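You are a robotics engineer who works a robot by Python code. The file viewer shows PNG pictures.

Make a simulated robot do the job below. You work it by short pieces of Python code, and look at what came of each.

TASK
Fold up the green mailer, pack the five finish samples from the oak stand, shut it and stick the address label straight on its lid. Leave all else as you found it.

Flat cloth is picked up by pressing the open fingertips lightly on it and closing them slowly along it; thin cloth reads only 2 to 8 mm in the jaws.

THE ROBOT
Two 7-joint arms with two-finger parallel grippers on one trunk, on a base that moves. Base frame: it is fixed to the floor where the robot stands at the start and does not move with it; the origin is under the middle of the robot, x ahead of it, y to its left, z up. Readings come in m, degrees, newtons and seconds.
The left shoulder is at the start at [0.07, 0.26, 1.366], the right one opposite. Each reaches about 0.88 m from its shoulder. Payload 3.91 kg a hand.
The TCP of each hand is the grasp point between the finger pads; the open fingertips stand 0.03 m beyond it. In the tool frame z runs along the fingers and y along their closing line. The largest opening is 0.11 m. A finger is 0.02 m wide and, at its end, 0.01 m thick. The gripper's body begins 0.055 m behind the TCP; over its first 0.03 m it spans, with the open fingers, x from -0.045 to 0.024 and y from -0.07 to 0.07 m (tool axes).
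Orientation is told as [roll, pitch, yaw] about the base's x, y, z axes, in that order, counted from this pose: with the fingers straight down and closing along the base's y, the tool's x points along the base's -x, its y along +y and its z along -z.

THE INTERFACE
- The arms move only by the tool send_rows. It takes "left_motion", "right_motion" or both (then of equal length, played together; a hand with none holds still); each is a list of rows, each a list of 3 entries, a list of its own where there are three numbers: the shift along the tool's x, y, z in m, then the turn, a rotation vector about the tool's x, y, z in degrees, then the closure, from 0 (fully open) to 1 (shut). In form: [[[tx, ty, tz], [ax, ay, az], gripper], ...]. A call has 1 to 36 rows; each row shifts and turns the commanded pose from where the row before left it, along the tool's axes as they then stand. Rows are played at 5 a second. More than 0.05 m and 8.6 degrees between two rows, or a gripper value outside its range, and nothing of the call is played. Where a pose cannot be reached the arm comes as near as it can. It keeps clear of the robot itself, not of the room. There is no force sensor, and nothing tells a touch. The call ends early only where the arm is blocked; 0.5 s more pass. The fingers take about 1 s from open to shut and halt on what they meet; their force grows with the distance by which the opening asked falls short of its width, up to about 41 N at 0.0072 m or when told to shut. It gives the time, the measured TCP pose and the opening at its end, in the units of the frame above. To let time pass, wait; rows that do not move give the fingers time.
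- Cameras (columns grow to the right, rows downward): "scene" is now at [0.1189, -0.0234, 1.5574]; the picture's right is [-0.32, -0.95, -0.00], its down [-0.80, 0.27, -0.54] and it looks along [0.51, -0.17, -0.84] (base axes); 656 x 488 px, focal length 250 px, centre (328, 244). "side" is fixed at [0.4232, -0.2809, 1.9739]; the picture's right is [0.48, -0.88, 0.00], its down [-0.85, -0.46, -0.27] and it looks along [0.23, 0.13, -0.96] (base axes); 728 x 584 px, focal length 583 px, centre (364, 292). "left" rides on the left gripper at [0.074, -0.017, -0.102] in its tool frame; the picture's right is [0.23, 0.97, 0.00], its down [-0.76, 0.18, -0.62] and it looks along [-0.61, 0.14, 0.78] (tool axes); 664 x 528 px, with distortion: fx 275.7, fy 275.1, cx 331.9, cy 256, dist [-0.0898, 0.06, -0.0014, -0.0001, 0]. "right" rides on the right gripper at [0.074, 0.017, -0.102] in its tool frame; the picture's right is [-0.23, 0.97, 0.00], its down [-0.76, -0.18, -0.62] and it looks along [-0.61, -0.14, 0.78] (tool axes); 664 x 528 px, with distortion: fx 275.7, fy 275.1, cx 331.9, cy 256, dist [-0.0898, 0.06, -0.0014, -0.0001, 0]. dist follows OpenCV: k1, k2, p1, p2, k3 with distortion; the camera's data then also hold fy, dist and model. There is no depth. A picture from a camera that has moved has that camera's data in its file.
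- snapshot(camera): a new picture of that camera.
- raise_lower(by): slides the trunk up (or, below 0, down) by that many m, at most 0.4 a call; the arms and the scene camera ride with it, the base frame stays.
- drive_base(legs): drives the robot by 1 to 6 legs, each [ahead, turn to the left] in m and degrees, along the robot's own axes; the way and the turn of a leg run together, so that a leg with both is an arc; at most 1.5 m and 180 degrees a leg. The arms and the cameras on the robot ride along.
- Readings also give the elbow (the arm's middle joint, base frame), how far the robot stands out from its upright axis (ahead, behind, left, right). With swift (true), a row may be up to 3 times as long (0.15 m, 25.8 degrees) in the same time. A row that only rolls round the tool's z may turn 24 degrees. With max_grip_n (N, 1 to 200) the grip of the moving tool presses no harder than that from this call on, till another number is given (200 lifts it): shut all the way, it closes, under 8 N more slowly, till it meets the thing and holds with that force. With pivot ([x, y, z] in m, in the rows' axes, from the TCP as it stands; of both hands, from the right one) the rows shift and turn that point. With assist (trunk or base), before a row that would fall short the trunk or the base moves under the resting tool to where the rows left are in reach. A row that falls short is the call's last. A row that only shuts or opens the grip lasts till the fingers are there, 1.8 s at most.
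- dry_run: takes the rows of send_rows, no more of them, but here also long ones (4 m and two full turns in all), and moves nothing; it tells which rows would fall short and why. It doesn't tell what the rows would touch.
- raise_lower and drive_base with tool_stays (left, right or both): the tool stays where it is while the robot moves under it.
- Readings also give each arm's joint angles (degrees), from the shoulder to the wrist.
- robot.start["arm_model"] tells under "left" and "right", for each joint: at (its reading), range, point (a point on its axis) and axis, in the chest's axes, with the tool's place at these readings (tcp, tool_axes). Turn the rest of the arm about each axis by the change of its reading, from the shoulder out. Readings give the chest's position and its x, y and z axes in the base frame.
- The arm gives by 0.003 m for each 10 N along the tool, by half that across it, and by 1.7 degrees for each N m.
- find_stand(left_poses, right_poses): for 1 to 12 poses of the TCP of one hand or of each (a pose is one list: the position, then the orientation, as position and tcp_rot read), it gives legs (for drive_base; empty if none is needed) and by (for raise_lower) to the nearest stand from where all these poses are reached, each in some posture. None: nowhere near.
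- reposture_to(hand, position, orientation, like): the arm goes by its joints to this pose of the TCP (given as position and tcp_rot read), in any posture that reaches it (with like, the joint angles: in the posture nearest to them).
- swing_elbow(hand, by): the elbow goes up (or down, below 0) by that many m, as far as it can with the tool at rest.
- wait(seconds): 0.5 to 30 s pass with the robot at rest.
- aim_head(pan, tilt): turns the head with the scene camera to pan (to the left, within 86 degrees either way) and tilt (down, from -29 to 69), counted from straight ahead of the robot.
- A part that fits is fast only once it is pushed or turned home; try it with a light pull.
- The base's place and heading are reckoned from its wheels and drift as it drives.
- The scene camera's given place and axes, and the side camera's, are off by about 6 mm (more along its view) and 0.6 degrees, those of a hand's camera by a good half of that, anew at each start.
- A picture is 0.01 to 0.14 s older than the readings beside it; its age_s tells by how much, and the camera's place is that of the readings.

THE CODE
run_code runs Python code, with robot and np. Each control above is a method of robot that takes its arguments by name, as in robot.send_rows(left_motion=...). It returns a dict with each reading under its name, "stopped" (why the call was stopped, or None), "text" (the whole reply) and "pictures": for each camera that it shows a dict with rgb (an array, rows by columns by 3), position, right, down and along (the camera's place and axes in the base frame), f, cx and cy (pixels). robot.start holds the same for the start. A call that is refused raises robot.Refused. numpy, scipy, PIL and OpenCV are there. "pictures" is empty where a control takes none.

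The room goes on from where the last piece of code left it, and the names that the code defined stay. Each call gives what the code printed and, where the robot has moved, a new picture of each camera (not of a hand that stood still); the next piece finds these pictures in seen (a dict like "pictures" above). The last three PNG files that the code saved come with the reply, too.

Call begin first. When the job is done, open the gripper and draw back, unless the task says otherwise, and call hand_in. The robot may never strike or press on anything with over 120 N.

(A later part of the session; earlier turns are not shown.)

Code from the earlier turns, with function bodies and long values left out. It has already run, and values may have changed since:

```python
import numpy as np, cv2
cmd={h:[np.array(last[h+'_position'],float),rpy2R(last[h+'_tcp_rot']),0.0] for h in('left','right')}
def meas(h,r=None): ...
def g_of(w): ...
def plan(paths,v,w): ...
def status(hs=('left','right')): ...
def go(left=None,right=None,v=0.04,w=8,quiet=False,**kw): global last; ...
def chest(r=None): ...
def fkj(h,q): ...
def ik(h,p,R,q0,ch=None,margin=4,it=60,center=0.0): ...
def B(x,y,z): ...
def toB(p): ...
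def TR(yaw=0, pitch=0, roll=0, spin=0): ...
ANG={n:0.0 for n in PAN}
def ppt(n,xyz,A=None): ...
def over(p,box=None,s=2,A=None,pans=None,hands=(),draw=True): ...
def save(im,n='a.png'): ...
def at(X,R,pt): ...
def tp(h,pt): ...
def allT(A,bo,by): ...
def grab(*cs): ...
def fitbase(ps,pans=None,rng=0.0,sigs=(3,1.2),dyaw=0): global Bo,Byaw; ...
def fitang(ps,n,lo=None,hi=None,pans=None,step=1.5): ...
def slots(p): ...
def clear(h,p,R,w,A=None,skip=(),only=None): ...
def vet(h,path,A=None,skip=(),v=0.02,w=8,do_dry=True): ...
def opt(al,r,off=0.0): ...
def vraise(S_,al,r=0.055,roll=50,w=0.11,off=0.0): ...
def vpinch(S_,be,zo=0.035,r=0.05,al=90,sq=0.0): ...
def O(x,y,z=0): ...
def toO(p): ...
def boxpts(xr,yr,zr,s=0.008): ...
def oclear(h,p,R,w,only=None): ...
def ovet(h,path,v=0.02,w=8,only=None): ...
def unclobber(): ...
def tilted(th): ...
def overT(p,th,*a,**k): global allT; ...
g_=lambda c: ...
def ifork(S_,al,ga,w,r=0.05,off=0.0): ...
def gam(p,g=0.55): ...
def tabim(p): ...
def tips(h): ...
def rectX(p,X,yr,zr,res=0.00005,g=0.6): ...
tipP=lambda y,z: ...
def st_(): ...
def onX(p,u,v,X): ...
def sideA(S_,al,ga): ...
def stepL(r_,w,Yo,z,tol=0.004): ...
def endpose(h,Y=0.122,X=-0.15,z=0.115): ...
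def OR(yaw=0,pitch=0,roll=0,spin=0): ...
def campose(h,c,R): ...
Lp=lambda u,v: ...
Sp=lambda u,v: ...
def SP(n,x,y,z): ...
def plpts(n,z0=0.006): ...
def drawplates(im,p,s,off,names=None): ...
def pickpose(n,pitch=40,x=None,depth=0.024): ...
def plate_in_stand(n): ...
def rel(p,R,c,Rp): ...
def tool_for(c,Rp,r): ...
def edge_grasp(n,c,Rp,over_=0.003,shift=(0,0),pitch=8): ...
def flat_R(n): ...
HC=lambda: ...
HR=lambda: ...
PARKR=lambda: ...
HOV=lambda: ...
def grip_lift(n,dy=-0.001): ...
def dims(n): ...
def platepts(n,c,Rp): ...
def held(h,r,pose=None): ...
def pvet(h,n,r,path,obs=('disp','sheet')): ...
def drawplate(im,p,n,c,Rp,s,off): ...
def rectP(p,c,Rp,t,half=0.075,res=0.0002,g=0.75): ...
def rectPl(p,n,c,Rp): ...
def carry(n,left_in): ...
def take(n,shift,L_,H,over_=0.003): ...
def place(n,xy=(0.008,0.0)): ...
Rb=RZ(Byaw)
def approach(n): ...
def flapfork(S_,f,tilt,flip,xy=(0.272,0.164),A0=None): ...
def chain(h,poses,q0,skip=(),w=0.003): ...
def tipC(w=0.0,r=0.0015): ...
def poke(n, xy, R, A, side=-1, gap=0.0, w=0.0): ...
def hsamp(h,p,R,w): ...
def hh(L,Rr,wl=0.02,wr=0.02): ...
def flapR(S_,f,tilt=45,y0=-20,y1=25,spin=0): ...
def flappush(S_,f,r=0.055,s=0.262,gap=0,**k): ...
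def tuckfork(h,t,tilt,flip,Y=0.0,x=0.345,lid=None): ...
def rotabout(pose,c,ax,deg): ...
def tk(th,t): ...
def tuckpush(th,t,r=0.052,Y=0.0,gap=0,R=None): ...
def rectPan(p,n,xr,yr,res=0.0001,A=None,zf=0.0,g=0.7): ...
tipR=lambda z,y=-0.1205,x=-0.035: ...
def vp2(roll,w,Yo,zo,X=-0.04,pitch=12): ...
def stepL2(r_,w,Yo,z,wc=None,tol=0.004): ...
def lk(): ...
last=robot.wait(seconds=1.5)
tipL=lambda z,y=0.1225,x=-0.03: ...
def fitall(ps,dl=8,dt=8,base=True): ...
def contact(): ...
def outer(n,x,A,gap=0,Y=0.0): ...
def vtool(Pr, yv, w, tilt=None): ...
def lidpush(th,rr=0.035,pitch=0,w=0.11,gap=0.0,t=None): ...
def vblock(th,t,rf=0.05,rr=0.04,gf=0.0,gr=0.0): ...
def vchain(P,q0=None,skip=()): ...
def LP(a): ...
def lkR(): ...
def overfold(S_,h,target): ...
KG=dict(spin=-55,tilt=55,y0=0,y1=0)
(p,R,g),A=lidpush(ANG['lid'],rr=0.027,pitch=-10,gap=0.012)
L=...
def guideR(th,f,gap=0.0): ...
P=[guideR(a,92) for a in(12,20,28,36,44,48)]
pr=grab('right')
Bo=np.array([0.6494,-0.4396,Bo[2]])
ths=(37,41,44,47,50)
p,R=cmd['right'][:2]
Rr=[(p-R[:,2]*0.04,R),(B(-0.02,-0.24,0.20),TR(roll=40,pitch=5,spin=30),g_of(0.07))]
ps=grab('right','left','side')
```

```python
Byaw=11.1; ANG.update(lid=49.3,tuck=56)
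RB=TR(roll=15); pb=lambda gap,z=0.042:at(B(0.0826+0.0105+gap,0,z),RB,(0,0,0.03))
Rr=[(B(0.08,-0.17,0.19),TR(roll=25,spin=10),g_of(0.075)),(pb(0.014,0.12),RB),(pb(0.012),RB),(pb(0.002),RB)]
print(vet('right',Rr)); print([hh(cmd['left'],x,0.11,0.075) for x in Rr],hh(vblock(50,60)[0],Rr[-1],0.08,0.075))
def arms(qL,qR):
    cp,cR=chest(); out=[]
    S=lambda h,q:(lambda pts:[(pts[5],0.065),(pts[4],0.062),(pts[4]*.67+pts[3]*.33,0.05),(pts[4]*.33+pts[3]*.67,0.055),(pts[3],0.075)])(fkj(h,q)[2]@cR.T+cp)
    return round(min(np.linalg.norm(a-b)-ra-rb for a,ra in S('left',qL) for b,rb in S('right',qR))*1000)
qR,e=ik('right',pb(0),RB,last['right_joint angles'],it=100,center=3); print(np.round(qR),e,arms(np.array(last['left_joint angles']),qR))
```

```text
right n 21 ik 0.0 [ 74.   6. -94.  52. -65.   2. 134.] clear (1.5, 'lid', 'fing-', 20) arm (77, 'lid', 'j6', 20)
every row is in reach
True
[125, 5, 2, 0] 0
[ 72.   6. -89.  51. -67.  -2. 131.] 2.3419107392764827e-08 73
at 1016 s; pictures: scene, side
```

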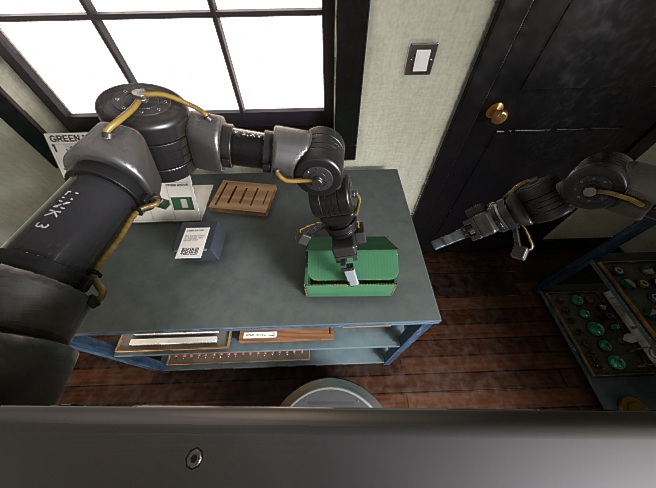

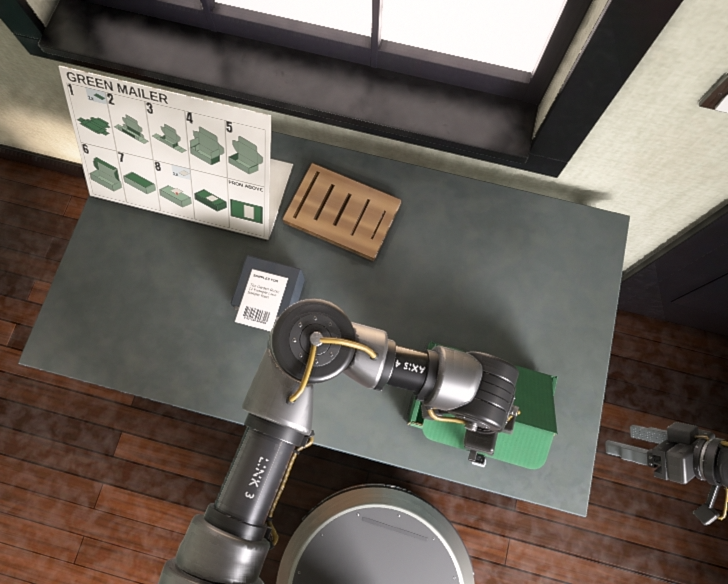

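```python
RB=TR(roll=18,spin=180)
Rr=[(B(0.04,-0.23,0.20),TR(roll=30,spin=105),g_of(0.075)),(B(0.11,-0.13,0.17),TR(roll=22,spin=175)),(pb(0.016,0.11),RB),(pb(0.012),RB),(pb(0.003),RB)]
ok=vet('right',Rr); hs=[hh(cmd['left'],x,0.11,0.075) for x in plan({'right':Rr},0.03,15)['right']]; print(ok,min(hs),hh(vblock(50,60)[0],Rr[-1],0.08,0.075))
print(clear('right',*Rr[-1],0.075)[:5])
assert ok and min(hs)>15
go(right=Rr[:-1],v=0.03,w=8); e=cmd['right'][0]-meas('right')[0]
go(right=[(pb(0.001)+e,RB)],v=0.005)
for s in(1,-1): print(tp('right',(-0.01,s*0.042,0.025)),tp('right',(-0.011,s*0.042,-0.01)))
ps=grab('right','left','side')
save(np.hstack([over(gam(ps[0],0.8),(150,100,610,430),1.8),over(ps[2],(380,290,640,480),594/190)]),'a.png')
```

```text
right n 31 ik 0.0 [  77.    8. -104.   56.  -56.   10.  -40.] clear (2.5, 'lid', 'fing+', 30) arm (75, 'lid', 'j6', 30)
every row is in reach
True 45 32
[(2.5, 'lid', 'fing+'), (2.6, 'K', 'fing+'), (2.6, 'K', 'fing-'), (2.6, 'lid', 'fing-'), (3.6, 'K', 'tip+')]
right p [ 0.7541 -0.4291  0.8313] rpy [ -17.9   -0.2 -168.6] w 0.0743 err mm [-0.2 -0.6  0.5] deg 0.4 q [84.0, 4.2, -126.3, 57.8, -38.5, 22.0, -25.9]
right p [ 0.7427 -0.4309  0.831 ] rpy [ -17.9   -0.1 -168.8] w 0.0743 err mm [-0.9 -0.9  0.6] deg 0.2 q [84.4, 5.5, -125.5, 61.7, -38.6, 19.3, -24.8]
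[ 0.0833 -0.0417  0.034 ] [ 0.0824 -0.0525  0.0673]
[0.0832 0.0382 0.0598] [0.0823 0.0274 0.0931]
at 1023 s; pictures: scene, right, side, a.png
```

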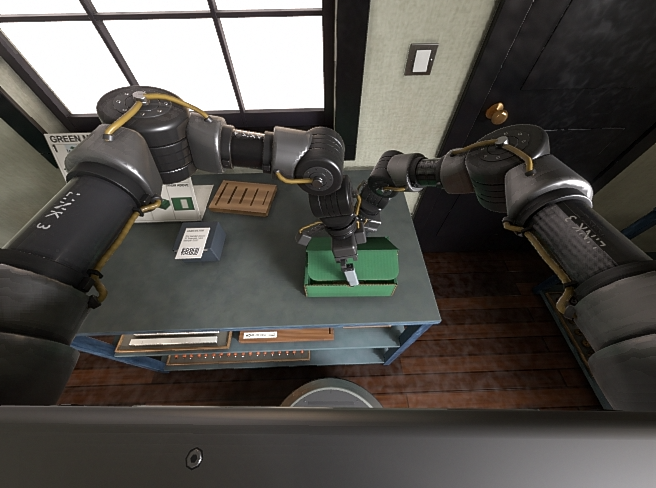

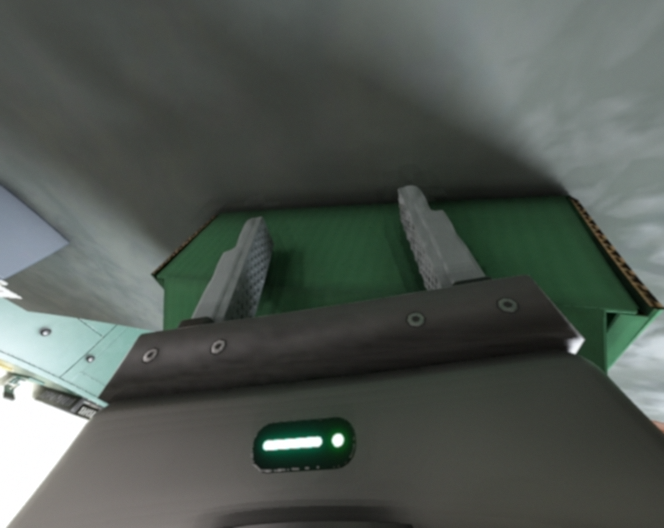

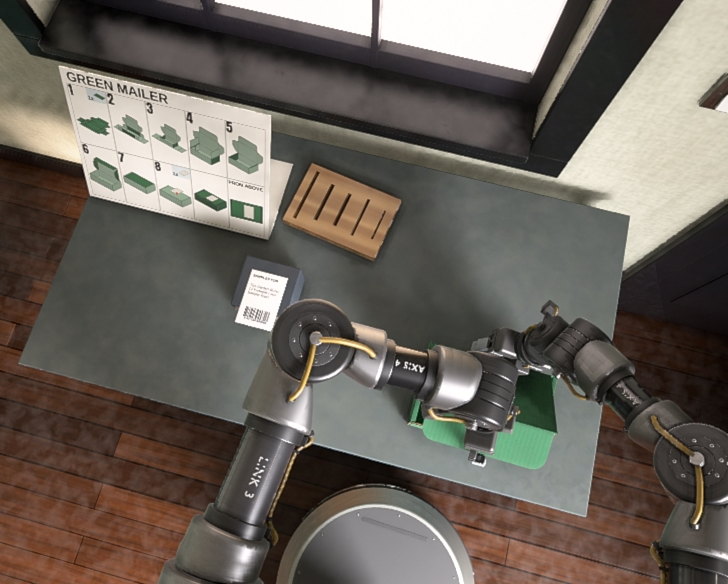

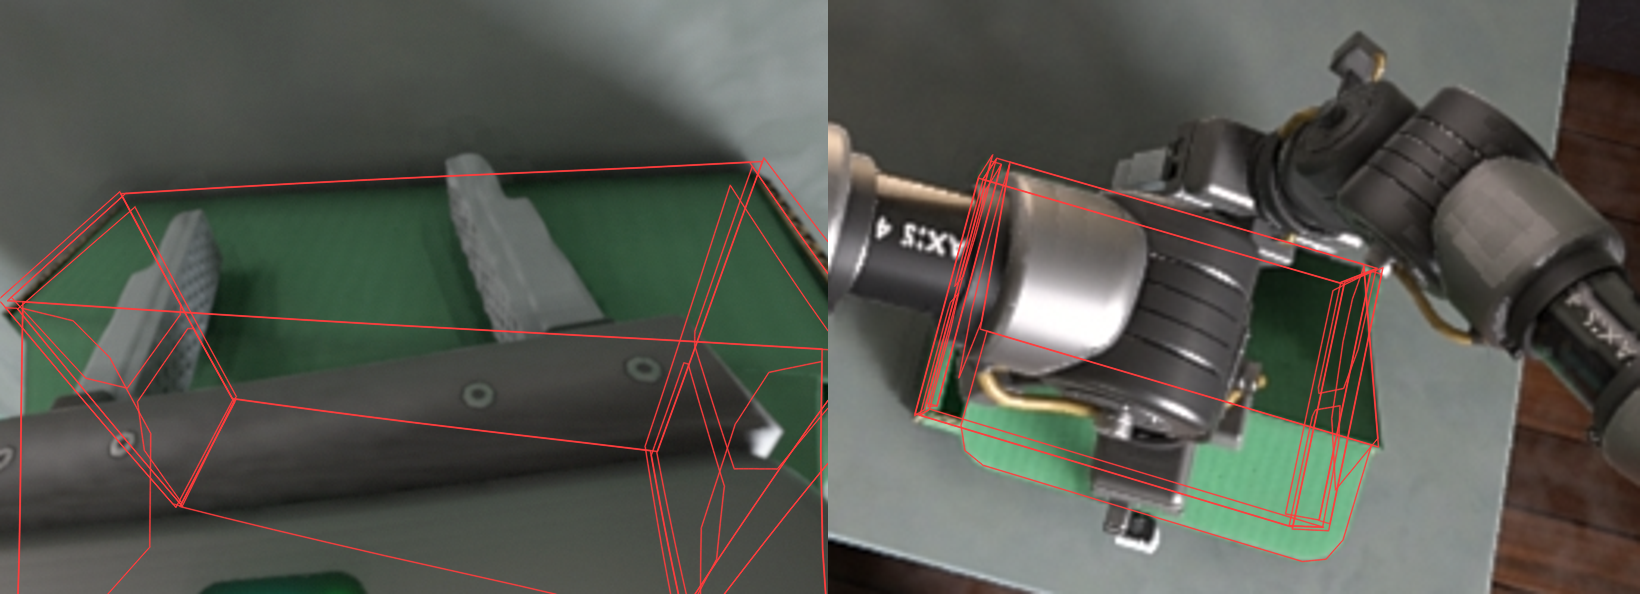

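```python
psd0=ps[2]
go(right=[(cmd['right'][0]+Rb@[-0.005,0,0],RB)],v=0.003,quiet=True); print(tp('right',(-0.011,0,-0.01)))
ps=grab('right','left','side'); fitbase(ps[1:],['F','oL','oR','iL','iR','lid','tuck'],0,(2,1))
offL=cmd['left'][0]-meas('left')[0]; print(offL)
def VB(th,t,**k):
    (p,R,g),A=vblock(th,t,**k); return p+offL,R,g
def vstate():
    p,R=meas('left'); w=last['left_gripper_width']; TT=allT(ANG,Bo,Byaw); out=[]
    for n,s in(('tuck',-1),('lid',1)):
        Rt,tt=TT[n]; C=((np.array([[x,s*w/2,0.03] for x in(-0.008,0.008)])@R.T+p)-tt)@Rt; i=C[:,2].argmax(); out.append('%s r %.1f gap %.1f'%(n,abs(C[i,0]-0.3167)*1000,-C[i,2]*1000))
    print(out,'w',w)
path=[VB(49.5,56,rf=0.05,gf=0.004)]+[VB(49.5,t) for t in(60,66,72,78,83)]
assert vet('left',path,skip=('tuck','lid','dL','dR'))
for x in path: go(left=[x],v=0.005,w=3,quiet=True)
ANG.update(lid=49.5,tuck=83); ps=grab('right','left','side'); psc=grab('scene')
fitbase(ps[1:],['F','oL','oR','iL','iR'],0,(2,1)); fitang(ps[1:],'lid',42,60,pans=['lid','dL','dR']); fitang(ps[1:],'tuck',70,92); vstate()
save(np.hstack([over(gam(ps[1],0.8),(100,0,660,330),1.8),over(ps[2],(380,290,640,480),594/190)]),'a.png')
```

```text
[ 0.0772 -0.0117  0.0825]
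base moved mm [-1.4  0.3] deg 0.73 -> [ 0.6479 -0.4396  0.7603] 11.83
[ 0.0011  0.0026 -0.0016]
left n 6 ik 0.0 [  91.    2. -106.  100.  -61.  -10.   96.] clear (46.9, 'lid', 'body', 5) arm (120, 'lid', 'j6', 5)
every row is in reach
base moved mm [-2.9  0.5] deg 0.63 -> [ 0.6449 -0.4397  0.7603] 12.46
lid 49.1 score 94.2 next 14.7
tuck 86.9 score 44.0 next 24.8
['tuck r 48.0 gap 1.3', 'lid r 42.2 gap 2.1'] w 0.0697
at 1030 s; pictures: scene, right, left, side, a.png
```

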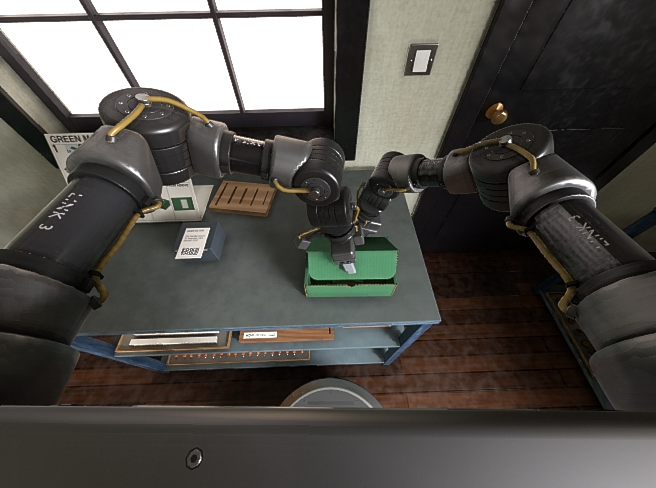

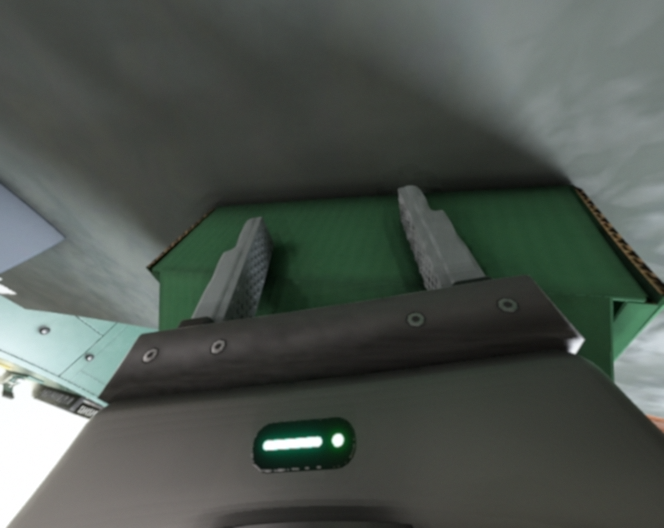

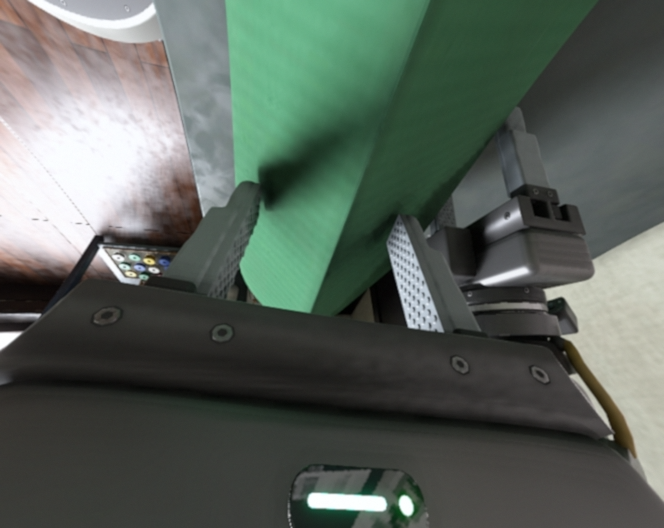

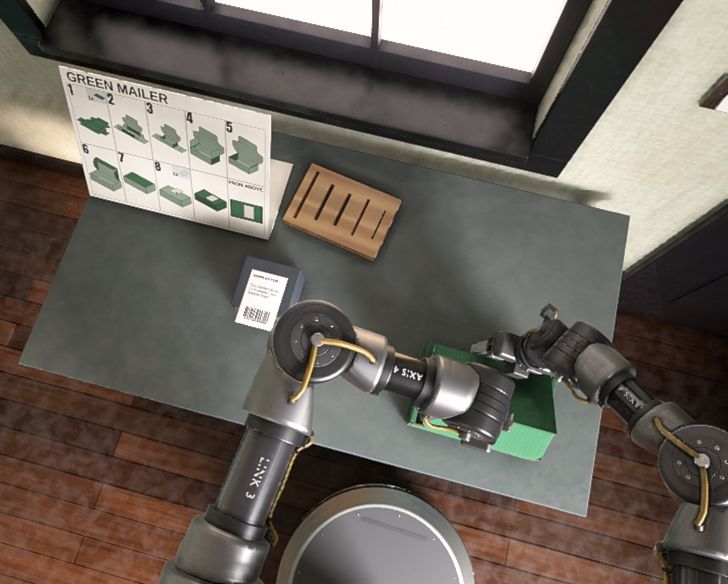

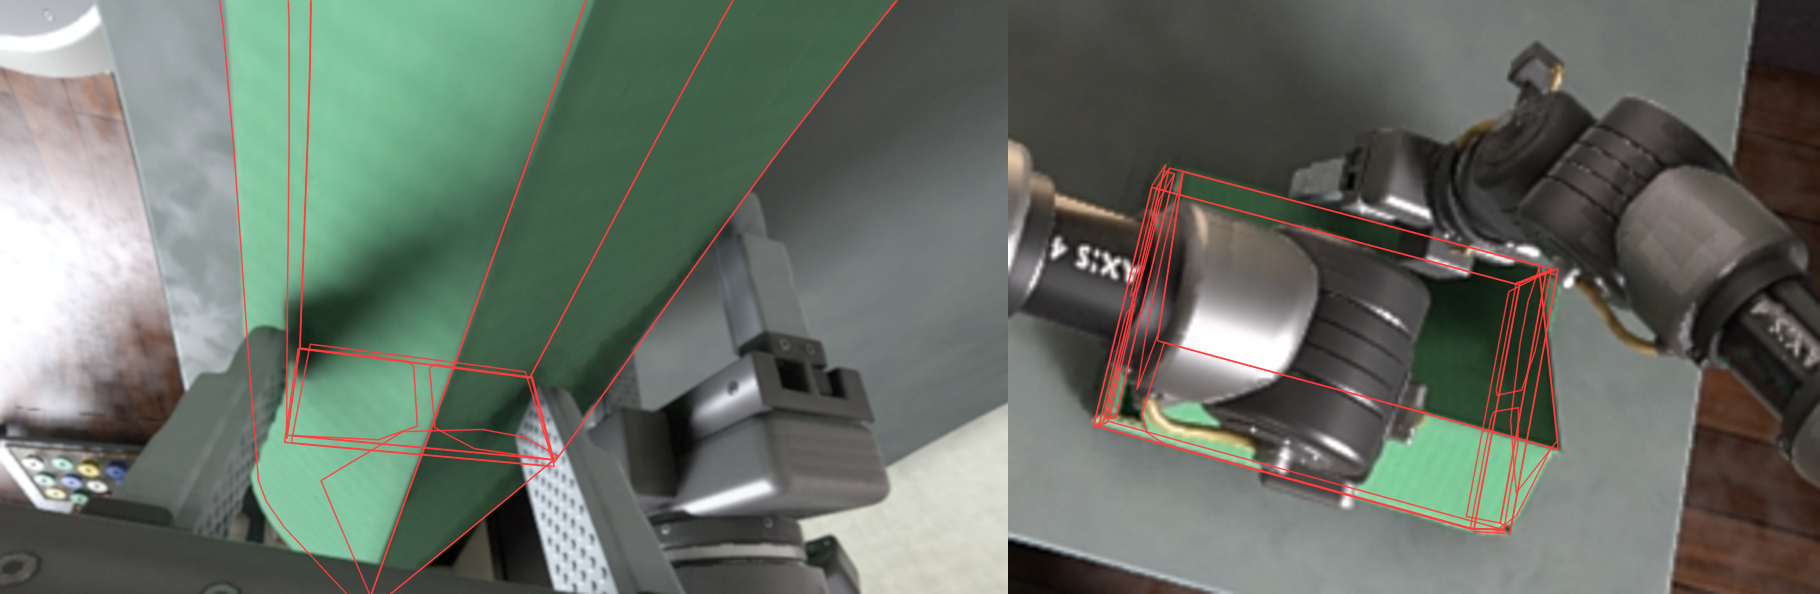

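```python
Byaw=12.2
path=[VB(49.5,88),VB(50,93),VB(51,98),VB(52,102),VB(54,104),VB(57,104)]
assert vet('left',path,skip=('tuck','lid','dL','dR'))
for x in path: go(left=[x],v=0.005,w=3,quiet=True)
ANG.update(lid=57,tuck=104); ps=grab('right','left','side'); psc=grab('scene')
fitbase(ps[1:],['F','oL','oR','iL','iR'],0,(2,1)); fitang(ps[1:],'lid',50,66,pans=['lid','dL','dR']); fitang(ps[1:],'tuck',92,112); vstate()
print('tip',toB(ppt('tuck',(0.39,0,0)))); status()
save(np.hstack([over(gam(ps[1],0.8),(100,0,660,330),1.8),over(ps[2],(380,290,640,480),594/190)]),'a.png'); save(over(psc,(290,220,410,310),8,draw=False),'b.png')
```

```text
left n 6 ik 0.0 [  88.   -3. -112.  110.  -67.  -39.  108.] clear (31.8, 'lid', 'body', 5) arm (107, 'lid', 'j6', 5)
every row is in reach
base moved mm [ 1.2 -0.3] deg 1.13 -> [ 0.6462 -0.4397  0.7603] 13.33
lid 57.1 score 80.0 next None
tuck 103.6 score 33.9 next 25.4
['tuck r 50.3 gap 0.7', 'lid r 39.0 gap -0.9'] w 0.0576
tip [-0.0761 -0.      0.096 ]
left p [ 0.5877 -0.4424  0.9189] rpy [ 27.5 -12.5 -84.3] w 0.0576 err mm [-1.8 -0.6  1.2] deg 0.1 q [89.5, -3.7, -113.3, 110.2, -64.8, -38.1, 109.3]
right p [ 0.7373 -0.4313  0.8332] rpy [ -17.9    0.  -168.7] w 0.0743 err mm [-1.4 -0.3  2.8] deg 0.2 q [84.5, 6.2, -125.1, 63.7, -38.6, 18.1, -24.3]
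at 1036 s; pictures: scene, left, side, a.png, b.png
```

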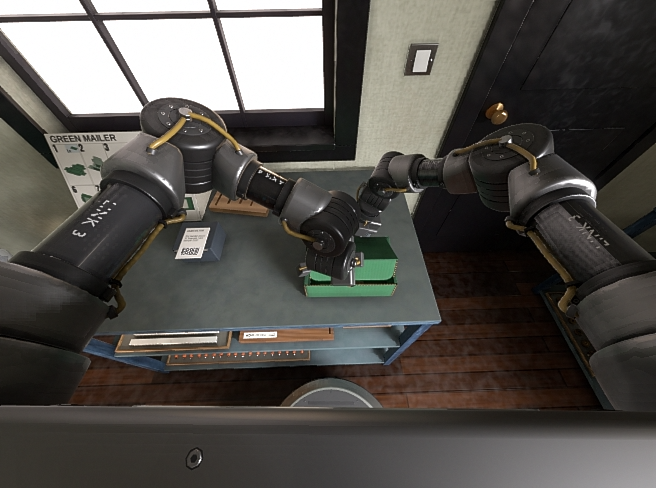

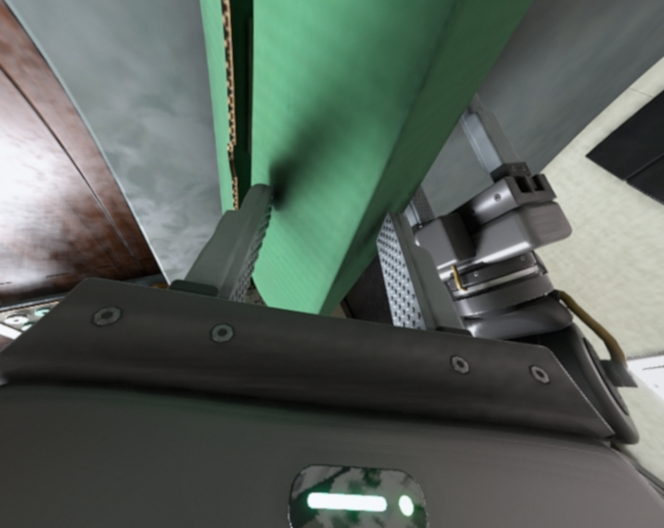

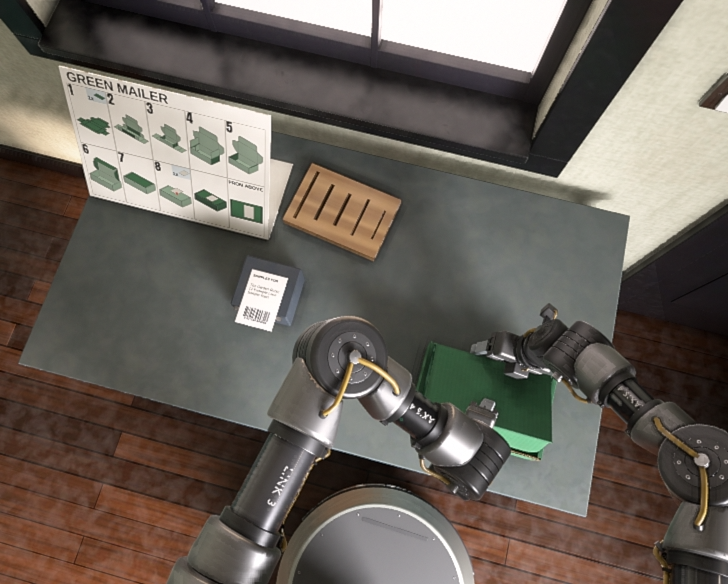

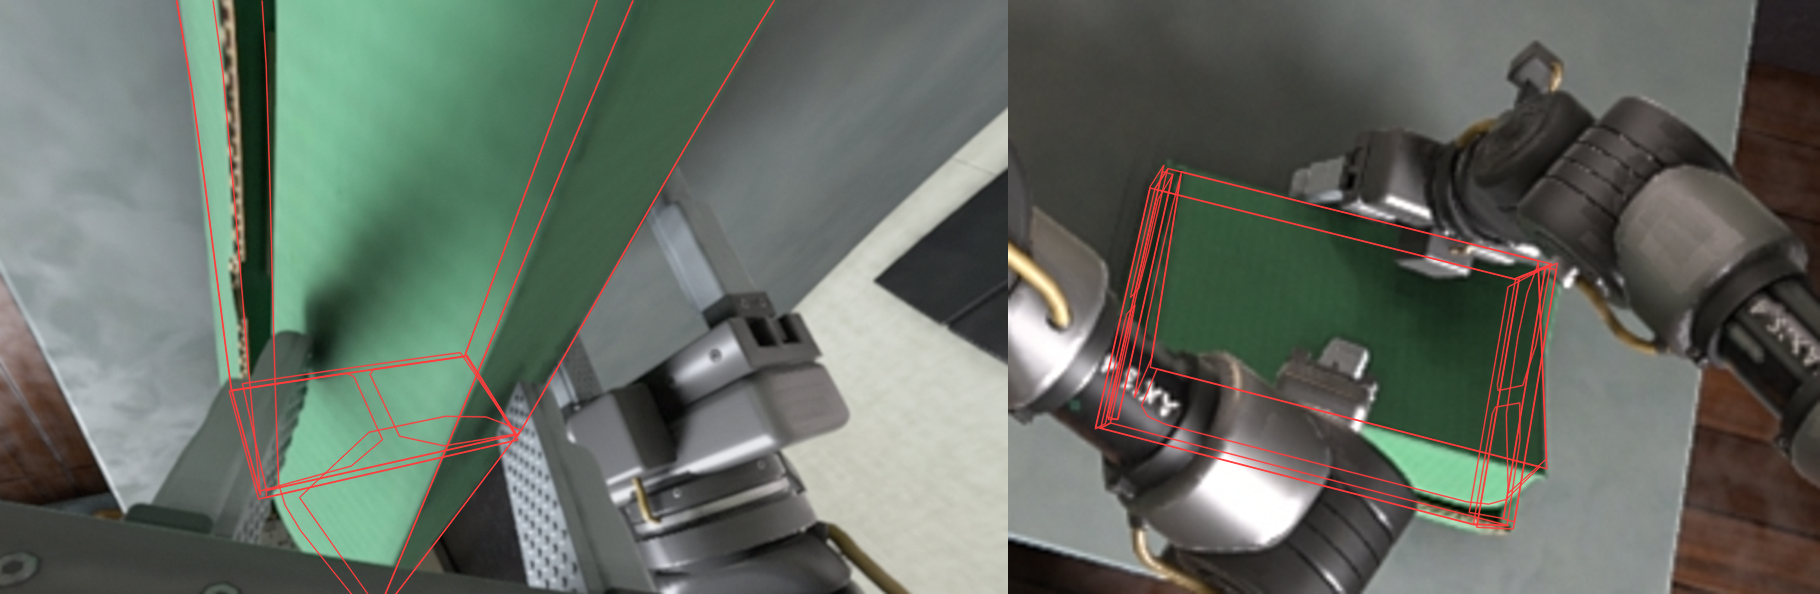

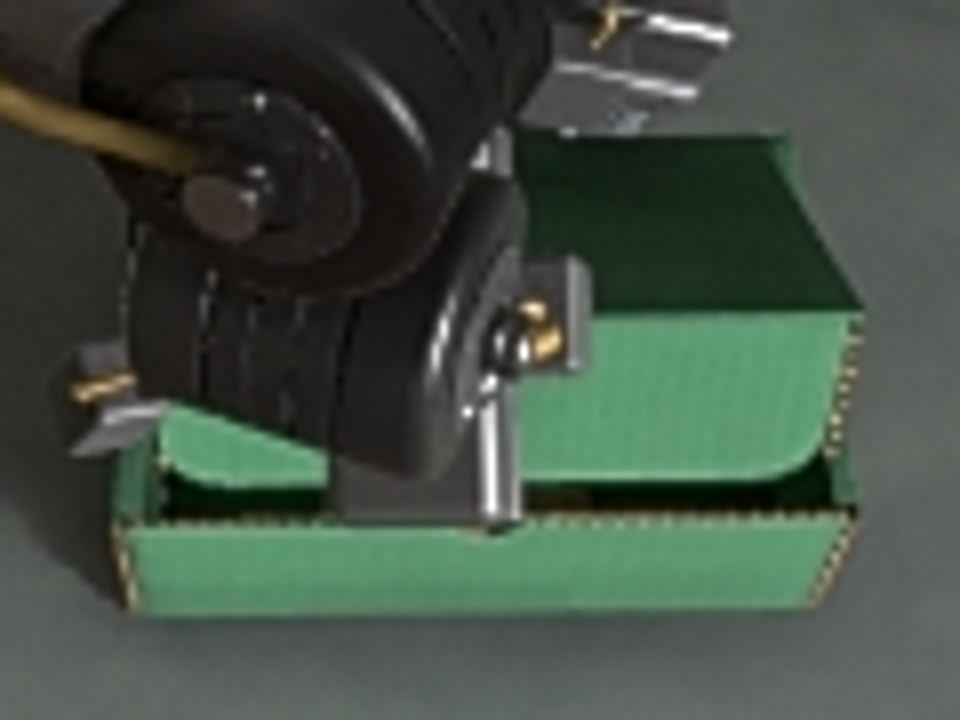

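```python
Bo=np.array([0.6449,-0.4397,Bo[2]]); Byaw=12.1
path=[VB(59.5,104),VB(61.5,104)]
assert vet('left',path+[VB(64.5,104),VB(67,103.5)],skip=('tuck','lid','dL','dR'))
for x in path: go(left=[x],v=0.004,w=3,quiet=True)
pl,psd=grab('left','side'); im1=over(gam(pl,0.8),(170,0,370,240),2.6,draw=False); im2=over(psd,(490,420,570,480),624/60,draw=False)
save(np.hstack([im1,im2]),'a.png')
```

```text
left n 4 ik 0.0 [  84.   -8. -117.  110.  -73.  -53.  117.] clear (4.5, 'F', 'tip-', 3) arm (106, 'lid', 'j6', 3)
every row is in reach
at 1038 s; pictures: scene, left, side, a.png
```

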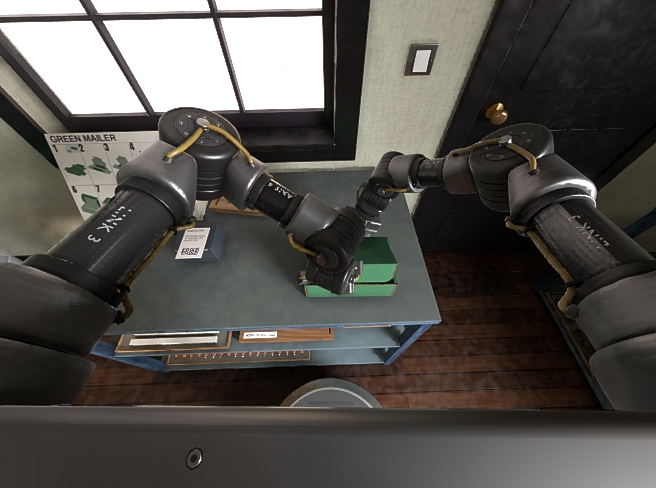

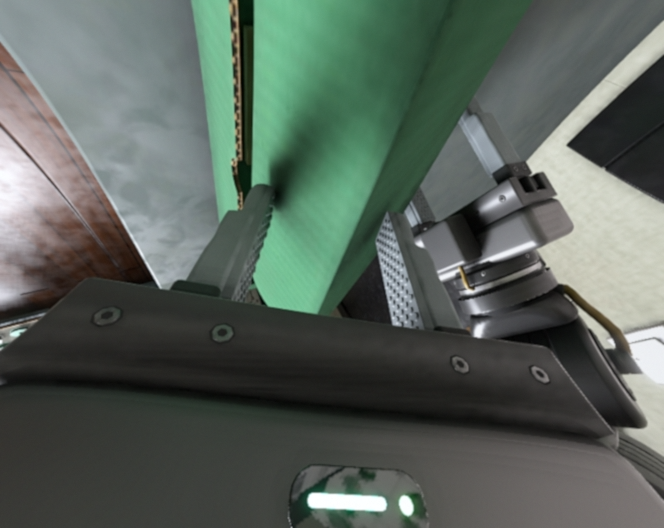

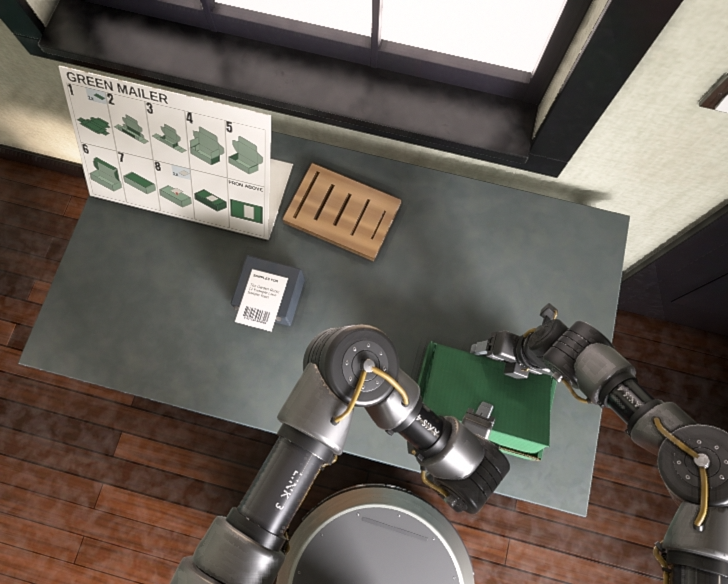

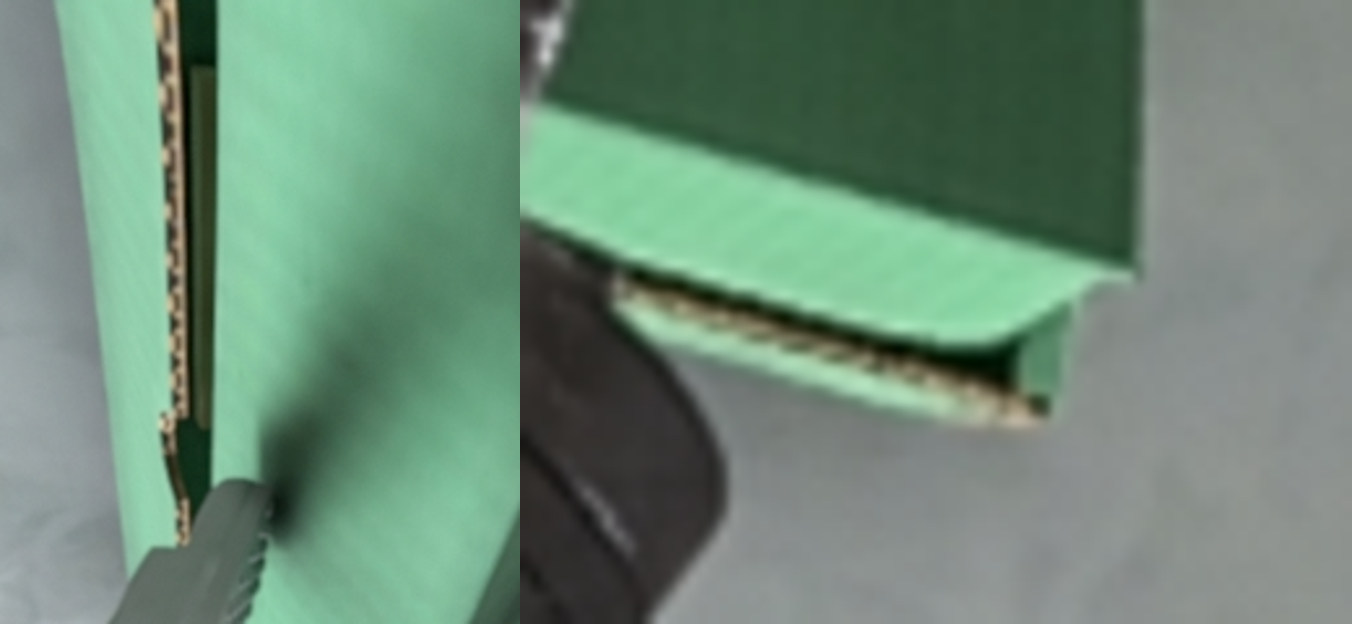

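```python
for x in [VB(64.5,103.5),VB(67.5,103)]: go(left=[x],v=0.004,w=3,quiet=True)
pl,psd=grab('left','side'); ims=[over(gam(pl,0.8),(170,0,370,240),2.6,draw=False)]
for x in [VB(68,101.5,gf=0.002),VB(68.5,101,gf=0.006),VB(69,100.5,gf=0.012)]: go(left=[x],v=0.004,w=3,quiet=True)
ANG.update(lid=69,tuck=100.5)
pl,psd=grab('left','side'); ims+=[over(gam(pl,0.8),(170,0,370,240),2.6,draw=False),over(psd,(490,420,570,480),624/60,draw=False)]
save(np.hstack(ims),'a.png'); status()
```

```text
left p [ 0.5741 -0.4467  0.8935] rpy [ 30.5 -12.2 -85.1] w 0.0691 err mm [ 0.8 -1.5  1.8] deg 0.5 q [85.8, -6.3, -116.4, 110.2, -66.6, -45.2, 112.4]
right p [ 0.7375 -0.4312  0.833 ] rpy [ -17.9    0.  -168.7] w 0.0743 err mm [-1.2 -0.2  2.6] deg 0.2 q [84.5, 6.2, -125.1, 63.7, -38.7, 18.0, -24.3]
at 1044 s; pictures: scene, left, side, a.png
```

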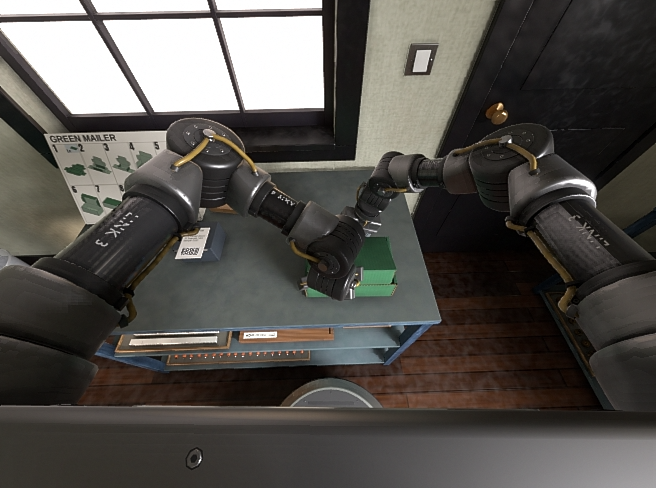

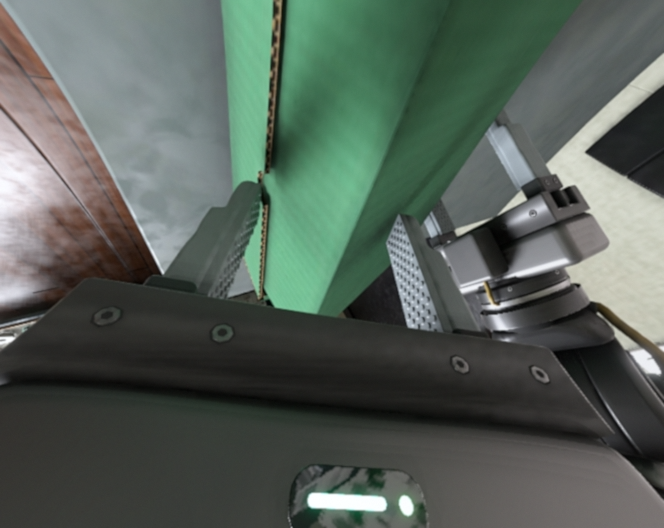

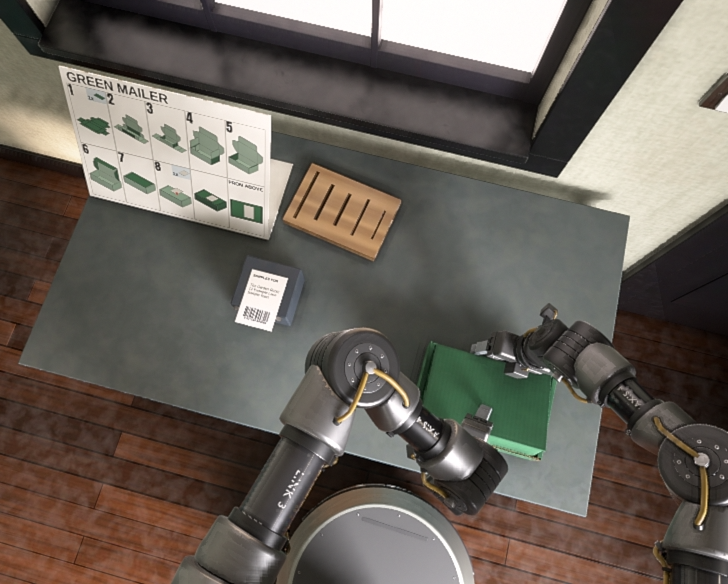

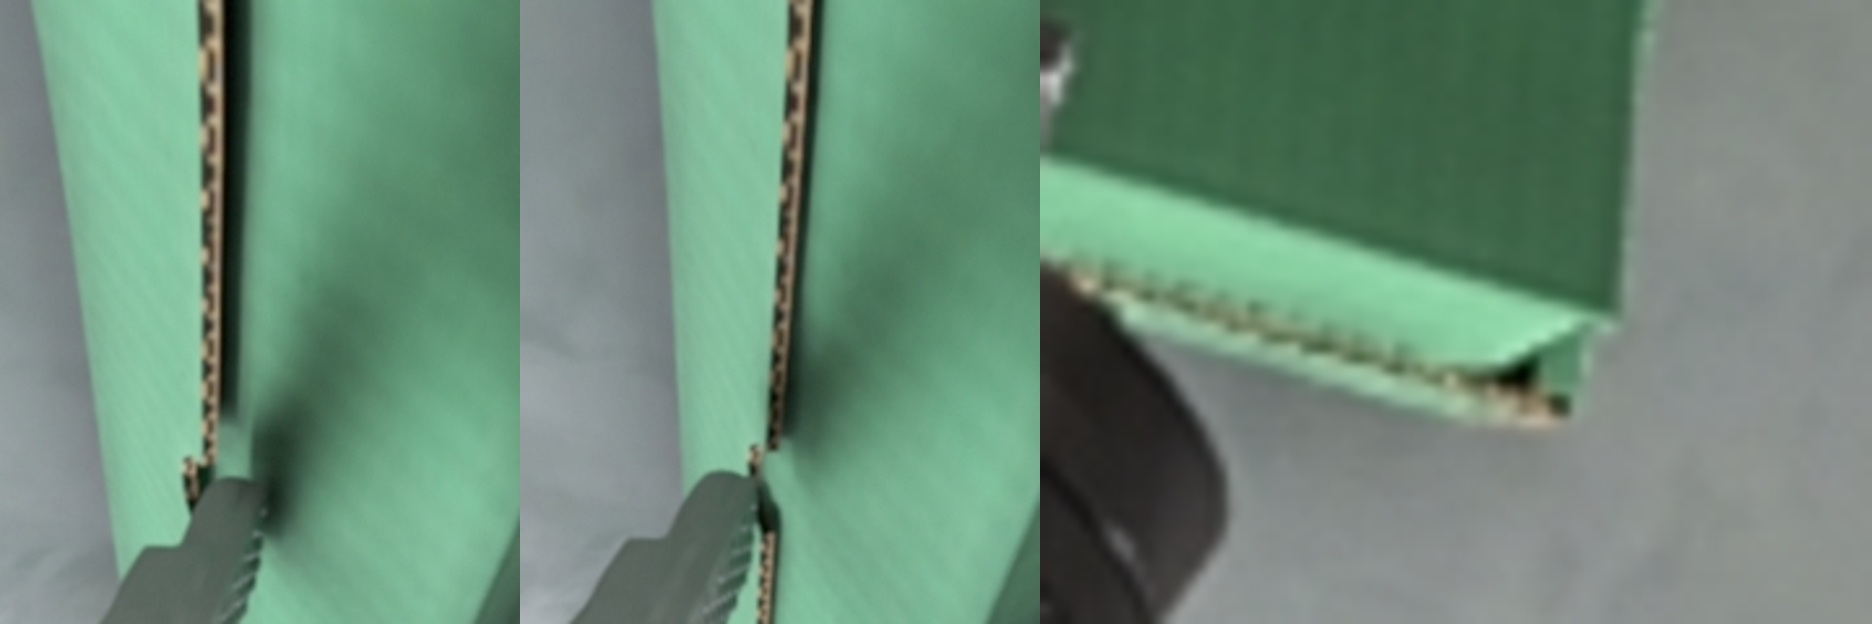

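```python
def LP2(th,w,pitch,rr=0.04,gap=0):
    (p,R,g),A=lidpush(th,rr=rr,pitch=pitch,w=w,gap=gap); return p+offL,R,g
path=[LP2(69.5,0.078,26),LP2(70,0.088,20),LP2(73,0.088,17),LP2(77,0.088,14),LP2(81,0.088,12),LP2(85,0.088,10),LP2(88,0.088,10)]
assert vet('left',path,A={**ANG,'lid':88,'tuck':89},skip=('lid','dL','dR'))
for x in path:
    go(left=[x],v=0.005,w=4,quiet=True); w=last['left_gripper_width']; print(tp('left',(0.008,w/2,0.03)),np.round((meas('left')[0]-cmd['left'][0]+offL)*1000,1))
ANG.update(lid=88,tuck=89)
pl,psd=grab('left','side'); save(np.hstack([over(gam(pl,0.8),(100,0,660,330),1.8,draw=False),over(psd,(380,290,640,480),594/190,draw=False)]),'a.png')
```

```text
left n 7 ik 0.0 [  80.    1. -107.  102.  -62.  -26.   97.] clear (14.9, 'F', 'tip-', 0) arm (142, 'lid', 'j6', 6)
every row is in reach
[-0.0275  0.0099  0.1213] [-0.2  2.3 -0.8]
[-0.0262  0.0098  0.1206] [ 1.5  2.7 -0.2]
[-0.0282  0.0099  0.1158] [1.4 2.7 0.5]
[-0.0313  0.0089  0.1067] [ 0.7  1.7 -0.6]
[-0.0337  0.0083  0.0987] [ 0.1  0.9 -0.6]
[-0.033   0.009   0.0911] [ 1.7  1.9 -0.2]
[-0.0334  0.0098  0.0857] [1.6 2.5 0.5]
at 1049 s; pictures: scene, left, side, a.png
```

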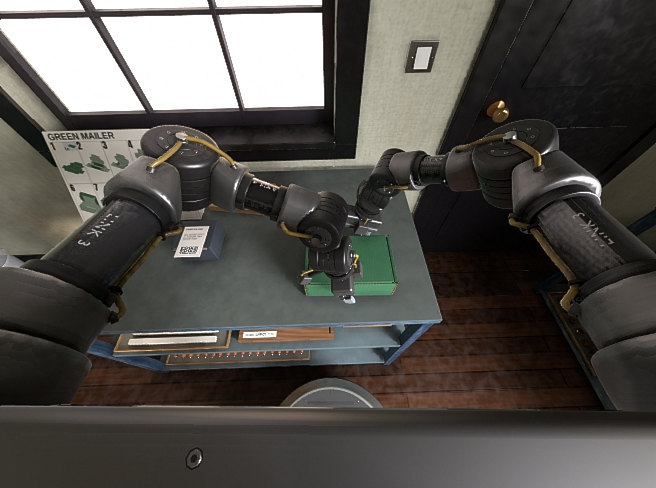

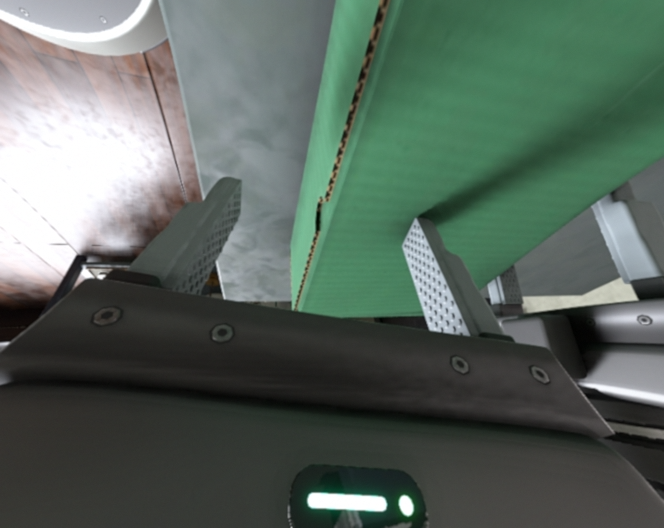

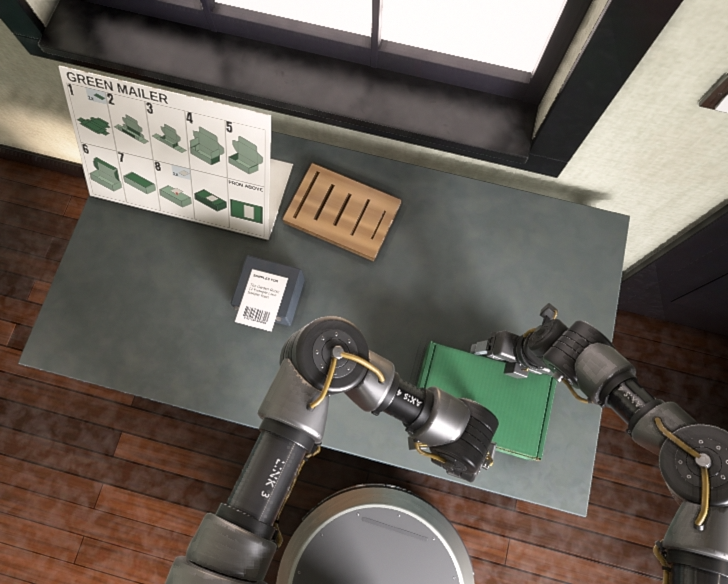

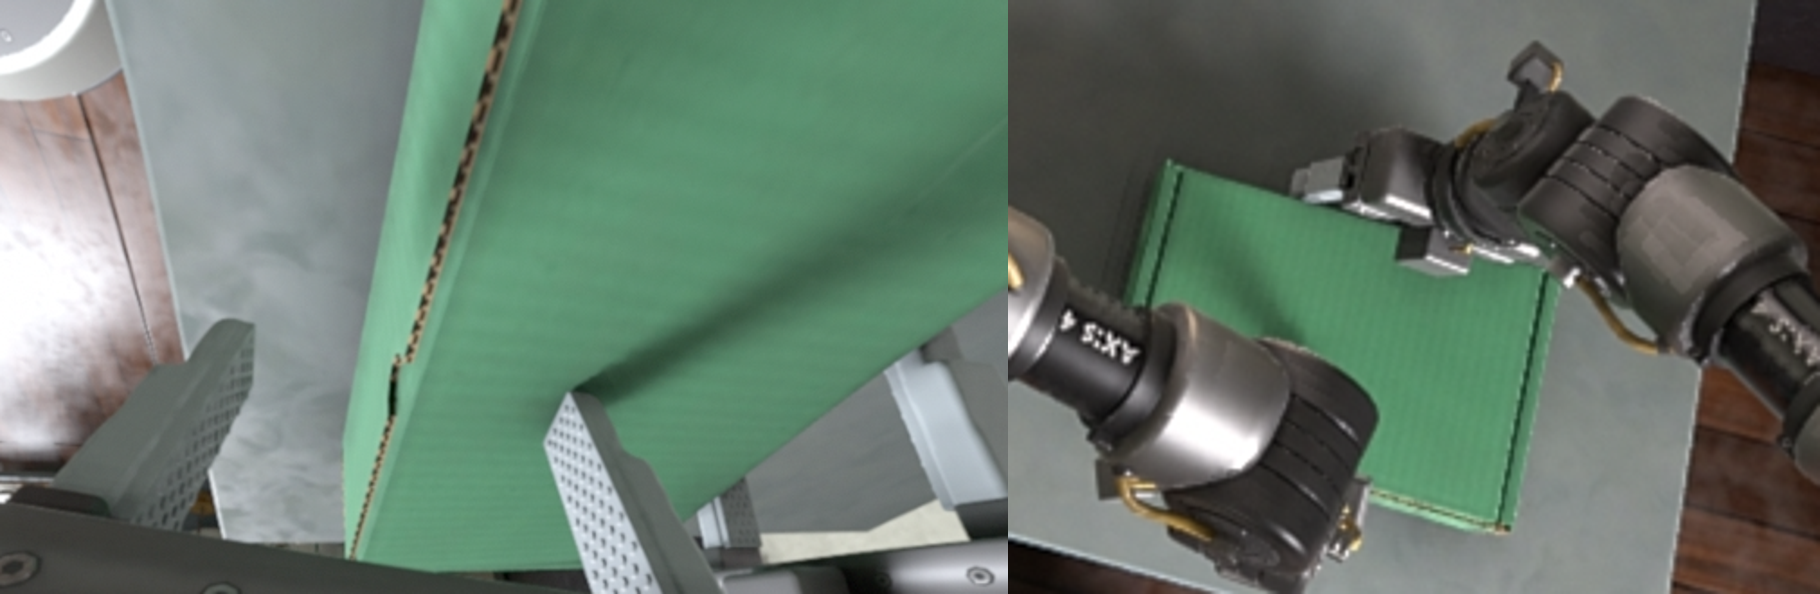

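```python
for th in (89.5,90.5,91.5,92.5,93.5,94.5):
    go(left=[LP2(th,0.088,10)],v=0.003,w=4,quiet=True); w=last['left_gripper_width']; e=(meas('left')[0]-cmd['left'][0]+offL)*1000; print(th,tp('left',(0.008,w/2,0.03)),np.round(e,1))
    if e[2]>3.5: break
last=robot.wait(seconds=2)
pl=grab('left'); ims=[over(gam(pl,0.8),(260,0,500,330),2,draw=False)]
p,R=cmd['left'][:2]
go(left=[(p+[0,0,0.01],R),(p+[0,0,0.03],R)],v=0.004,quiet=True); last=robot.wait(seconds=2)
ANG.update(lid=90,tuck=88); pl,psd=grab('left','side'); ims.append(over(gam(pl,0.8),(260,0,500,330),2,draw=False))
save(np.hstack(ims),'a.png')
```

```text
89.5 [-0.0337  0.0087  0.0812] [ 1.6  1.6 -0.9]
90.5 [-0.0341  0.0088  0.0797] [ 1.3  1.5 -0.3]
91.5 [-0.035   0.0089  0.0787] [0.4 1.4 0.6]
92.5 [-0.035   0.0088  0.0785] [0.2 1.4 2.3]
93.5 [-0.034   0.0082  0.0787] [1.2 0.8 4.4]
at 1058 s; pictures: scene, left, side, a.png
```

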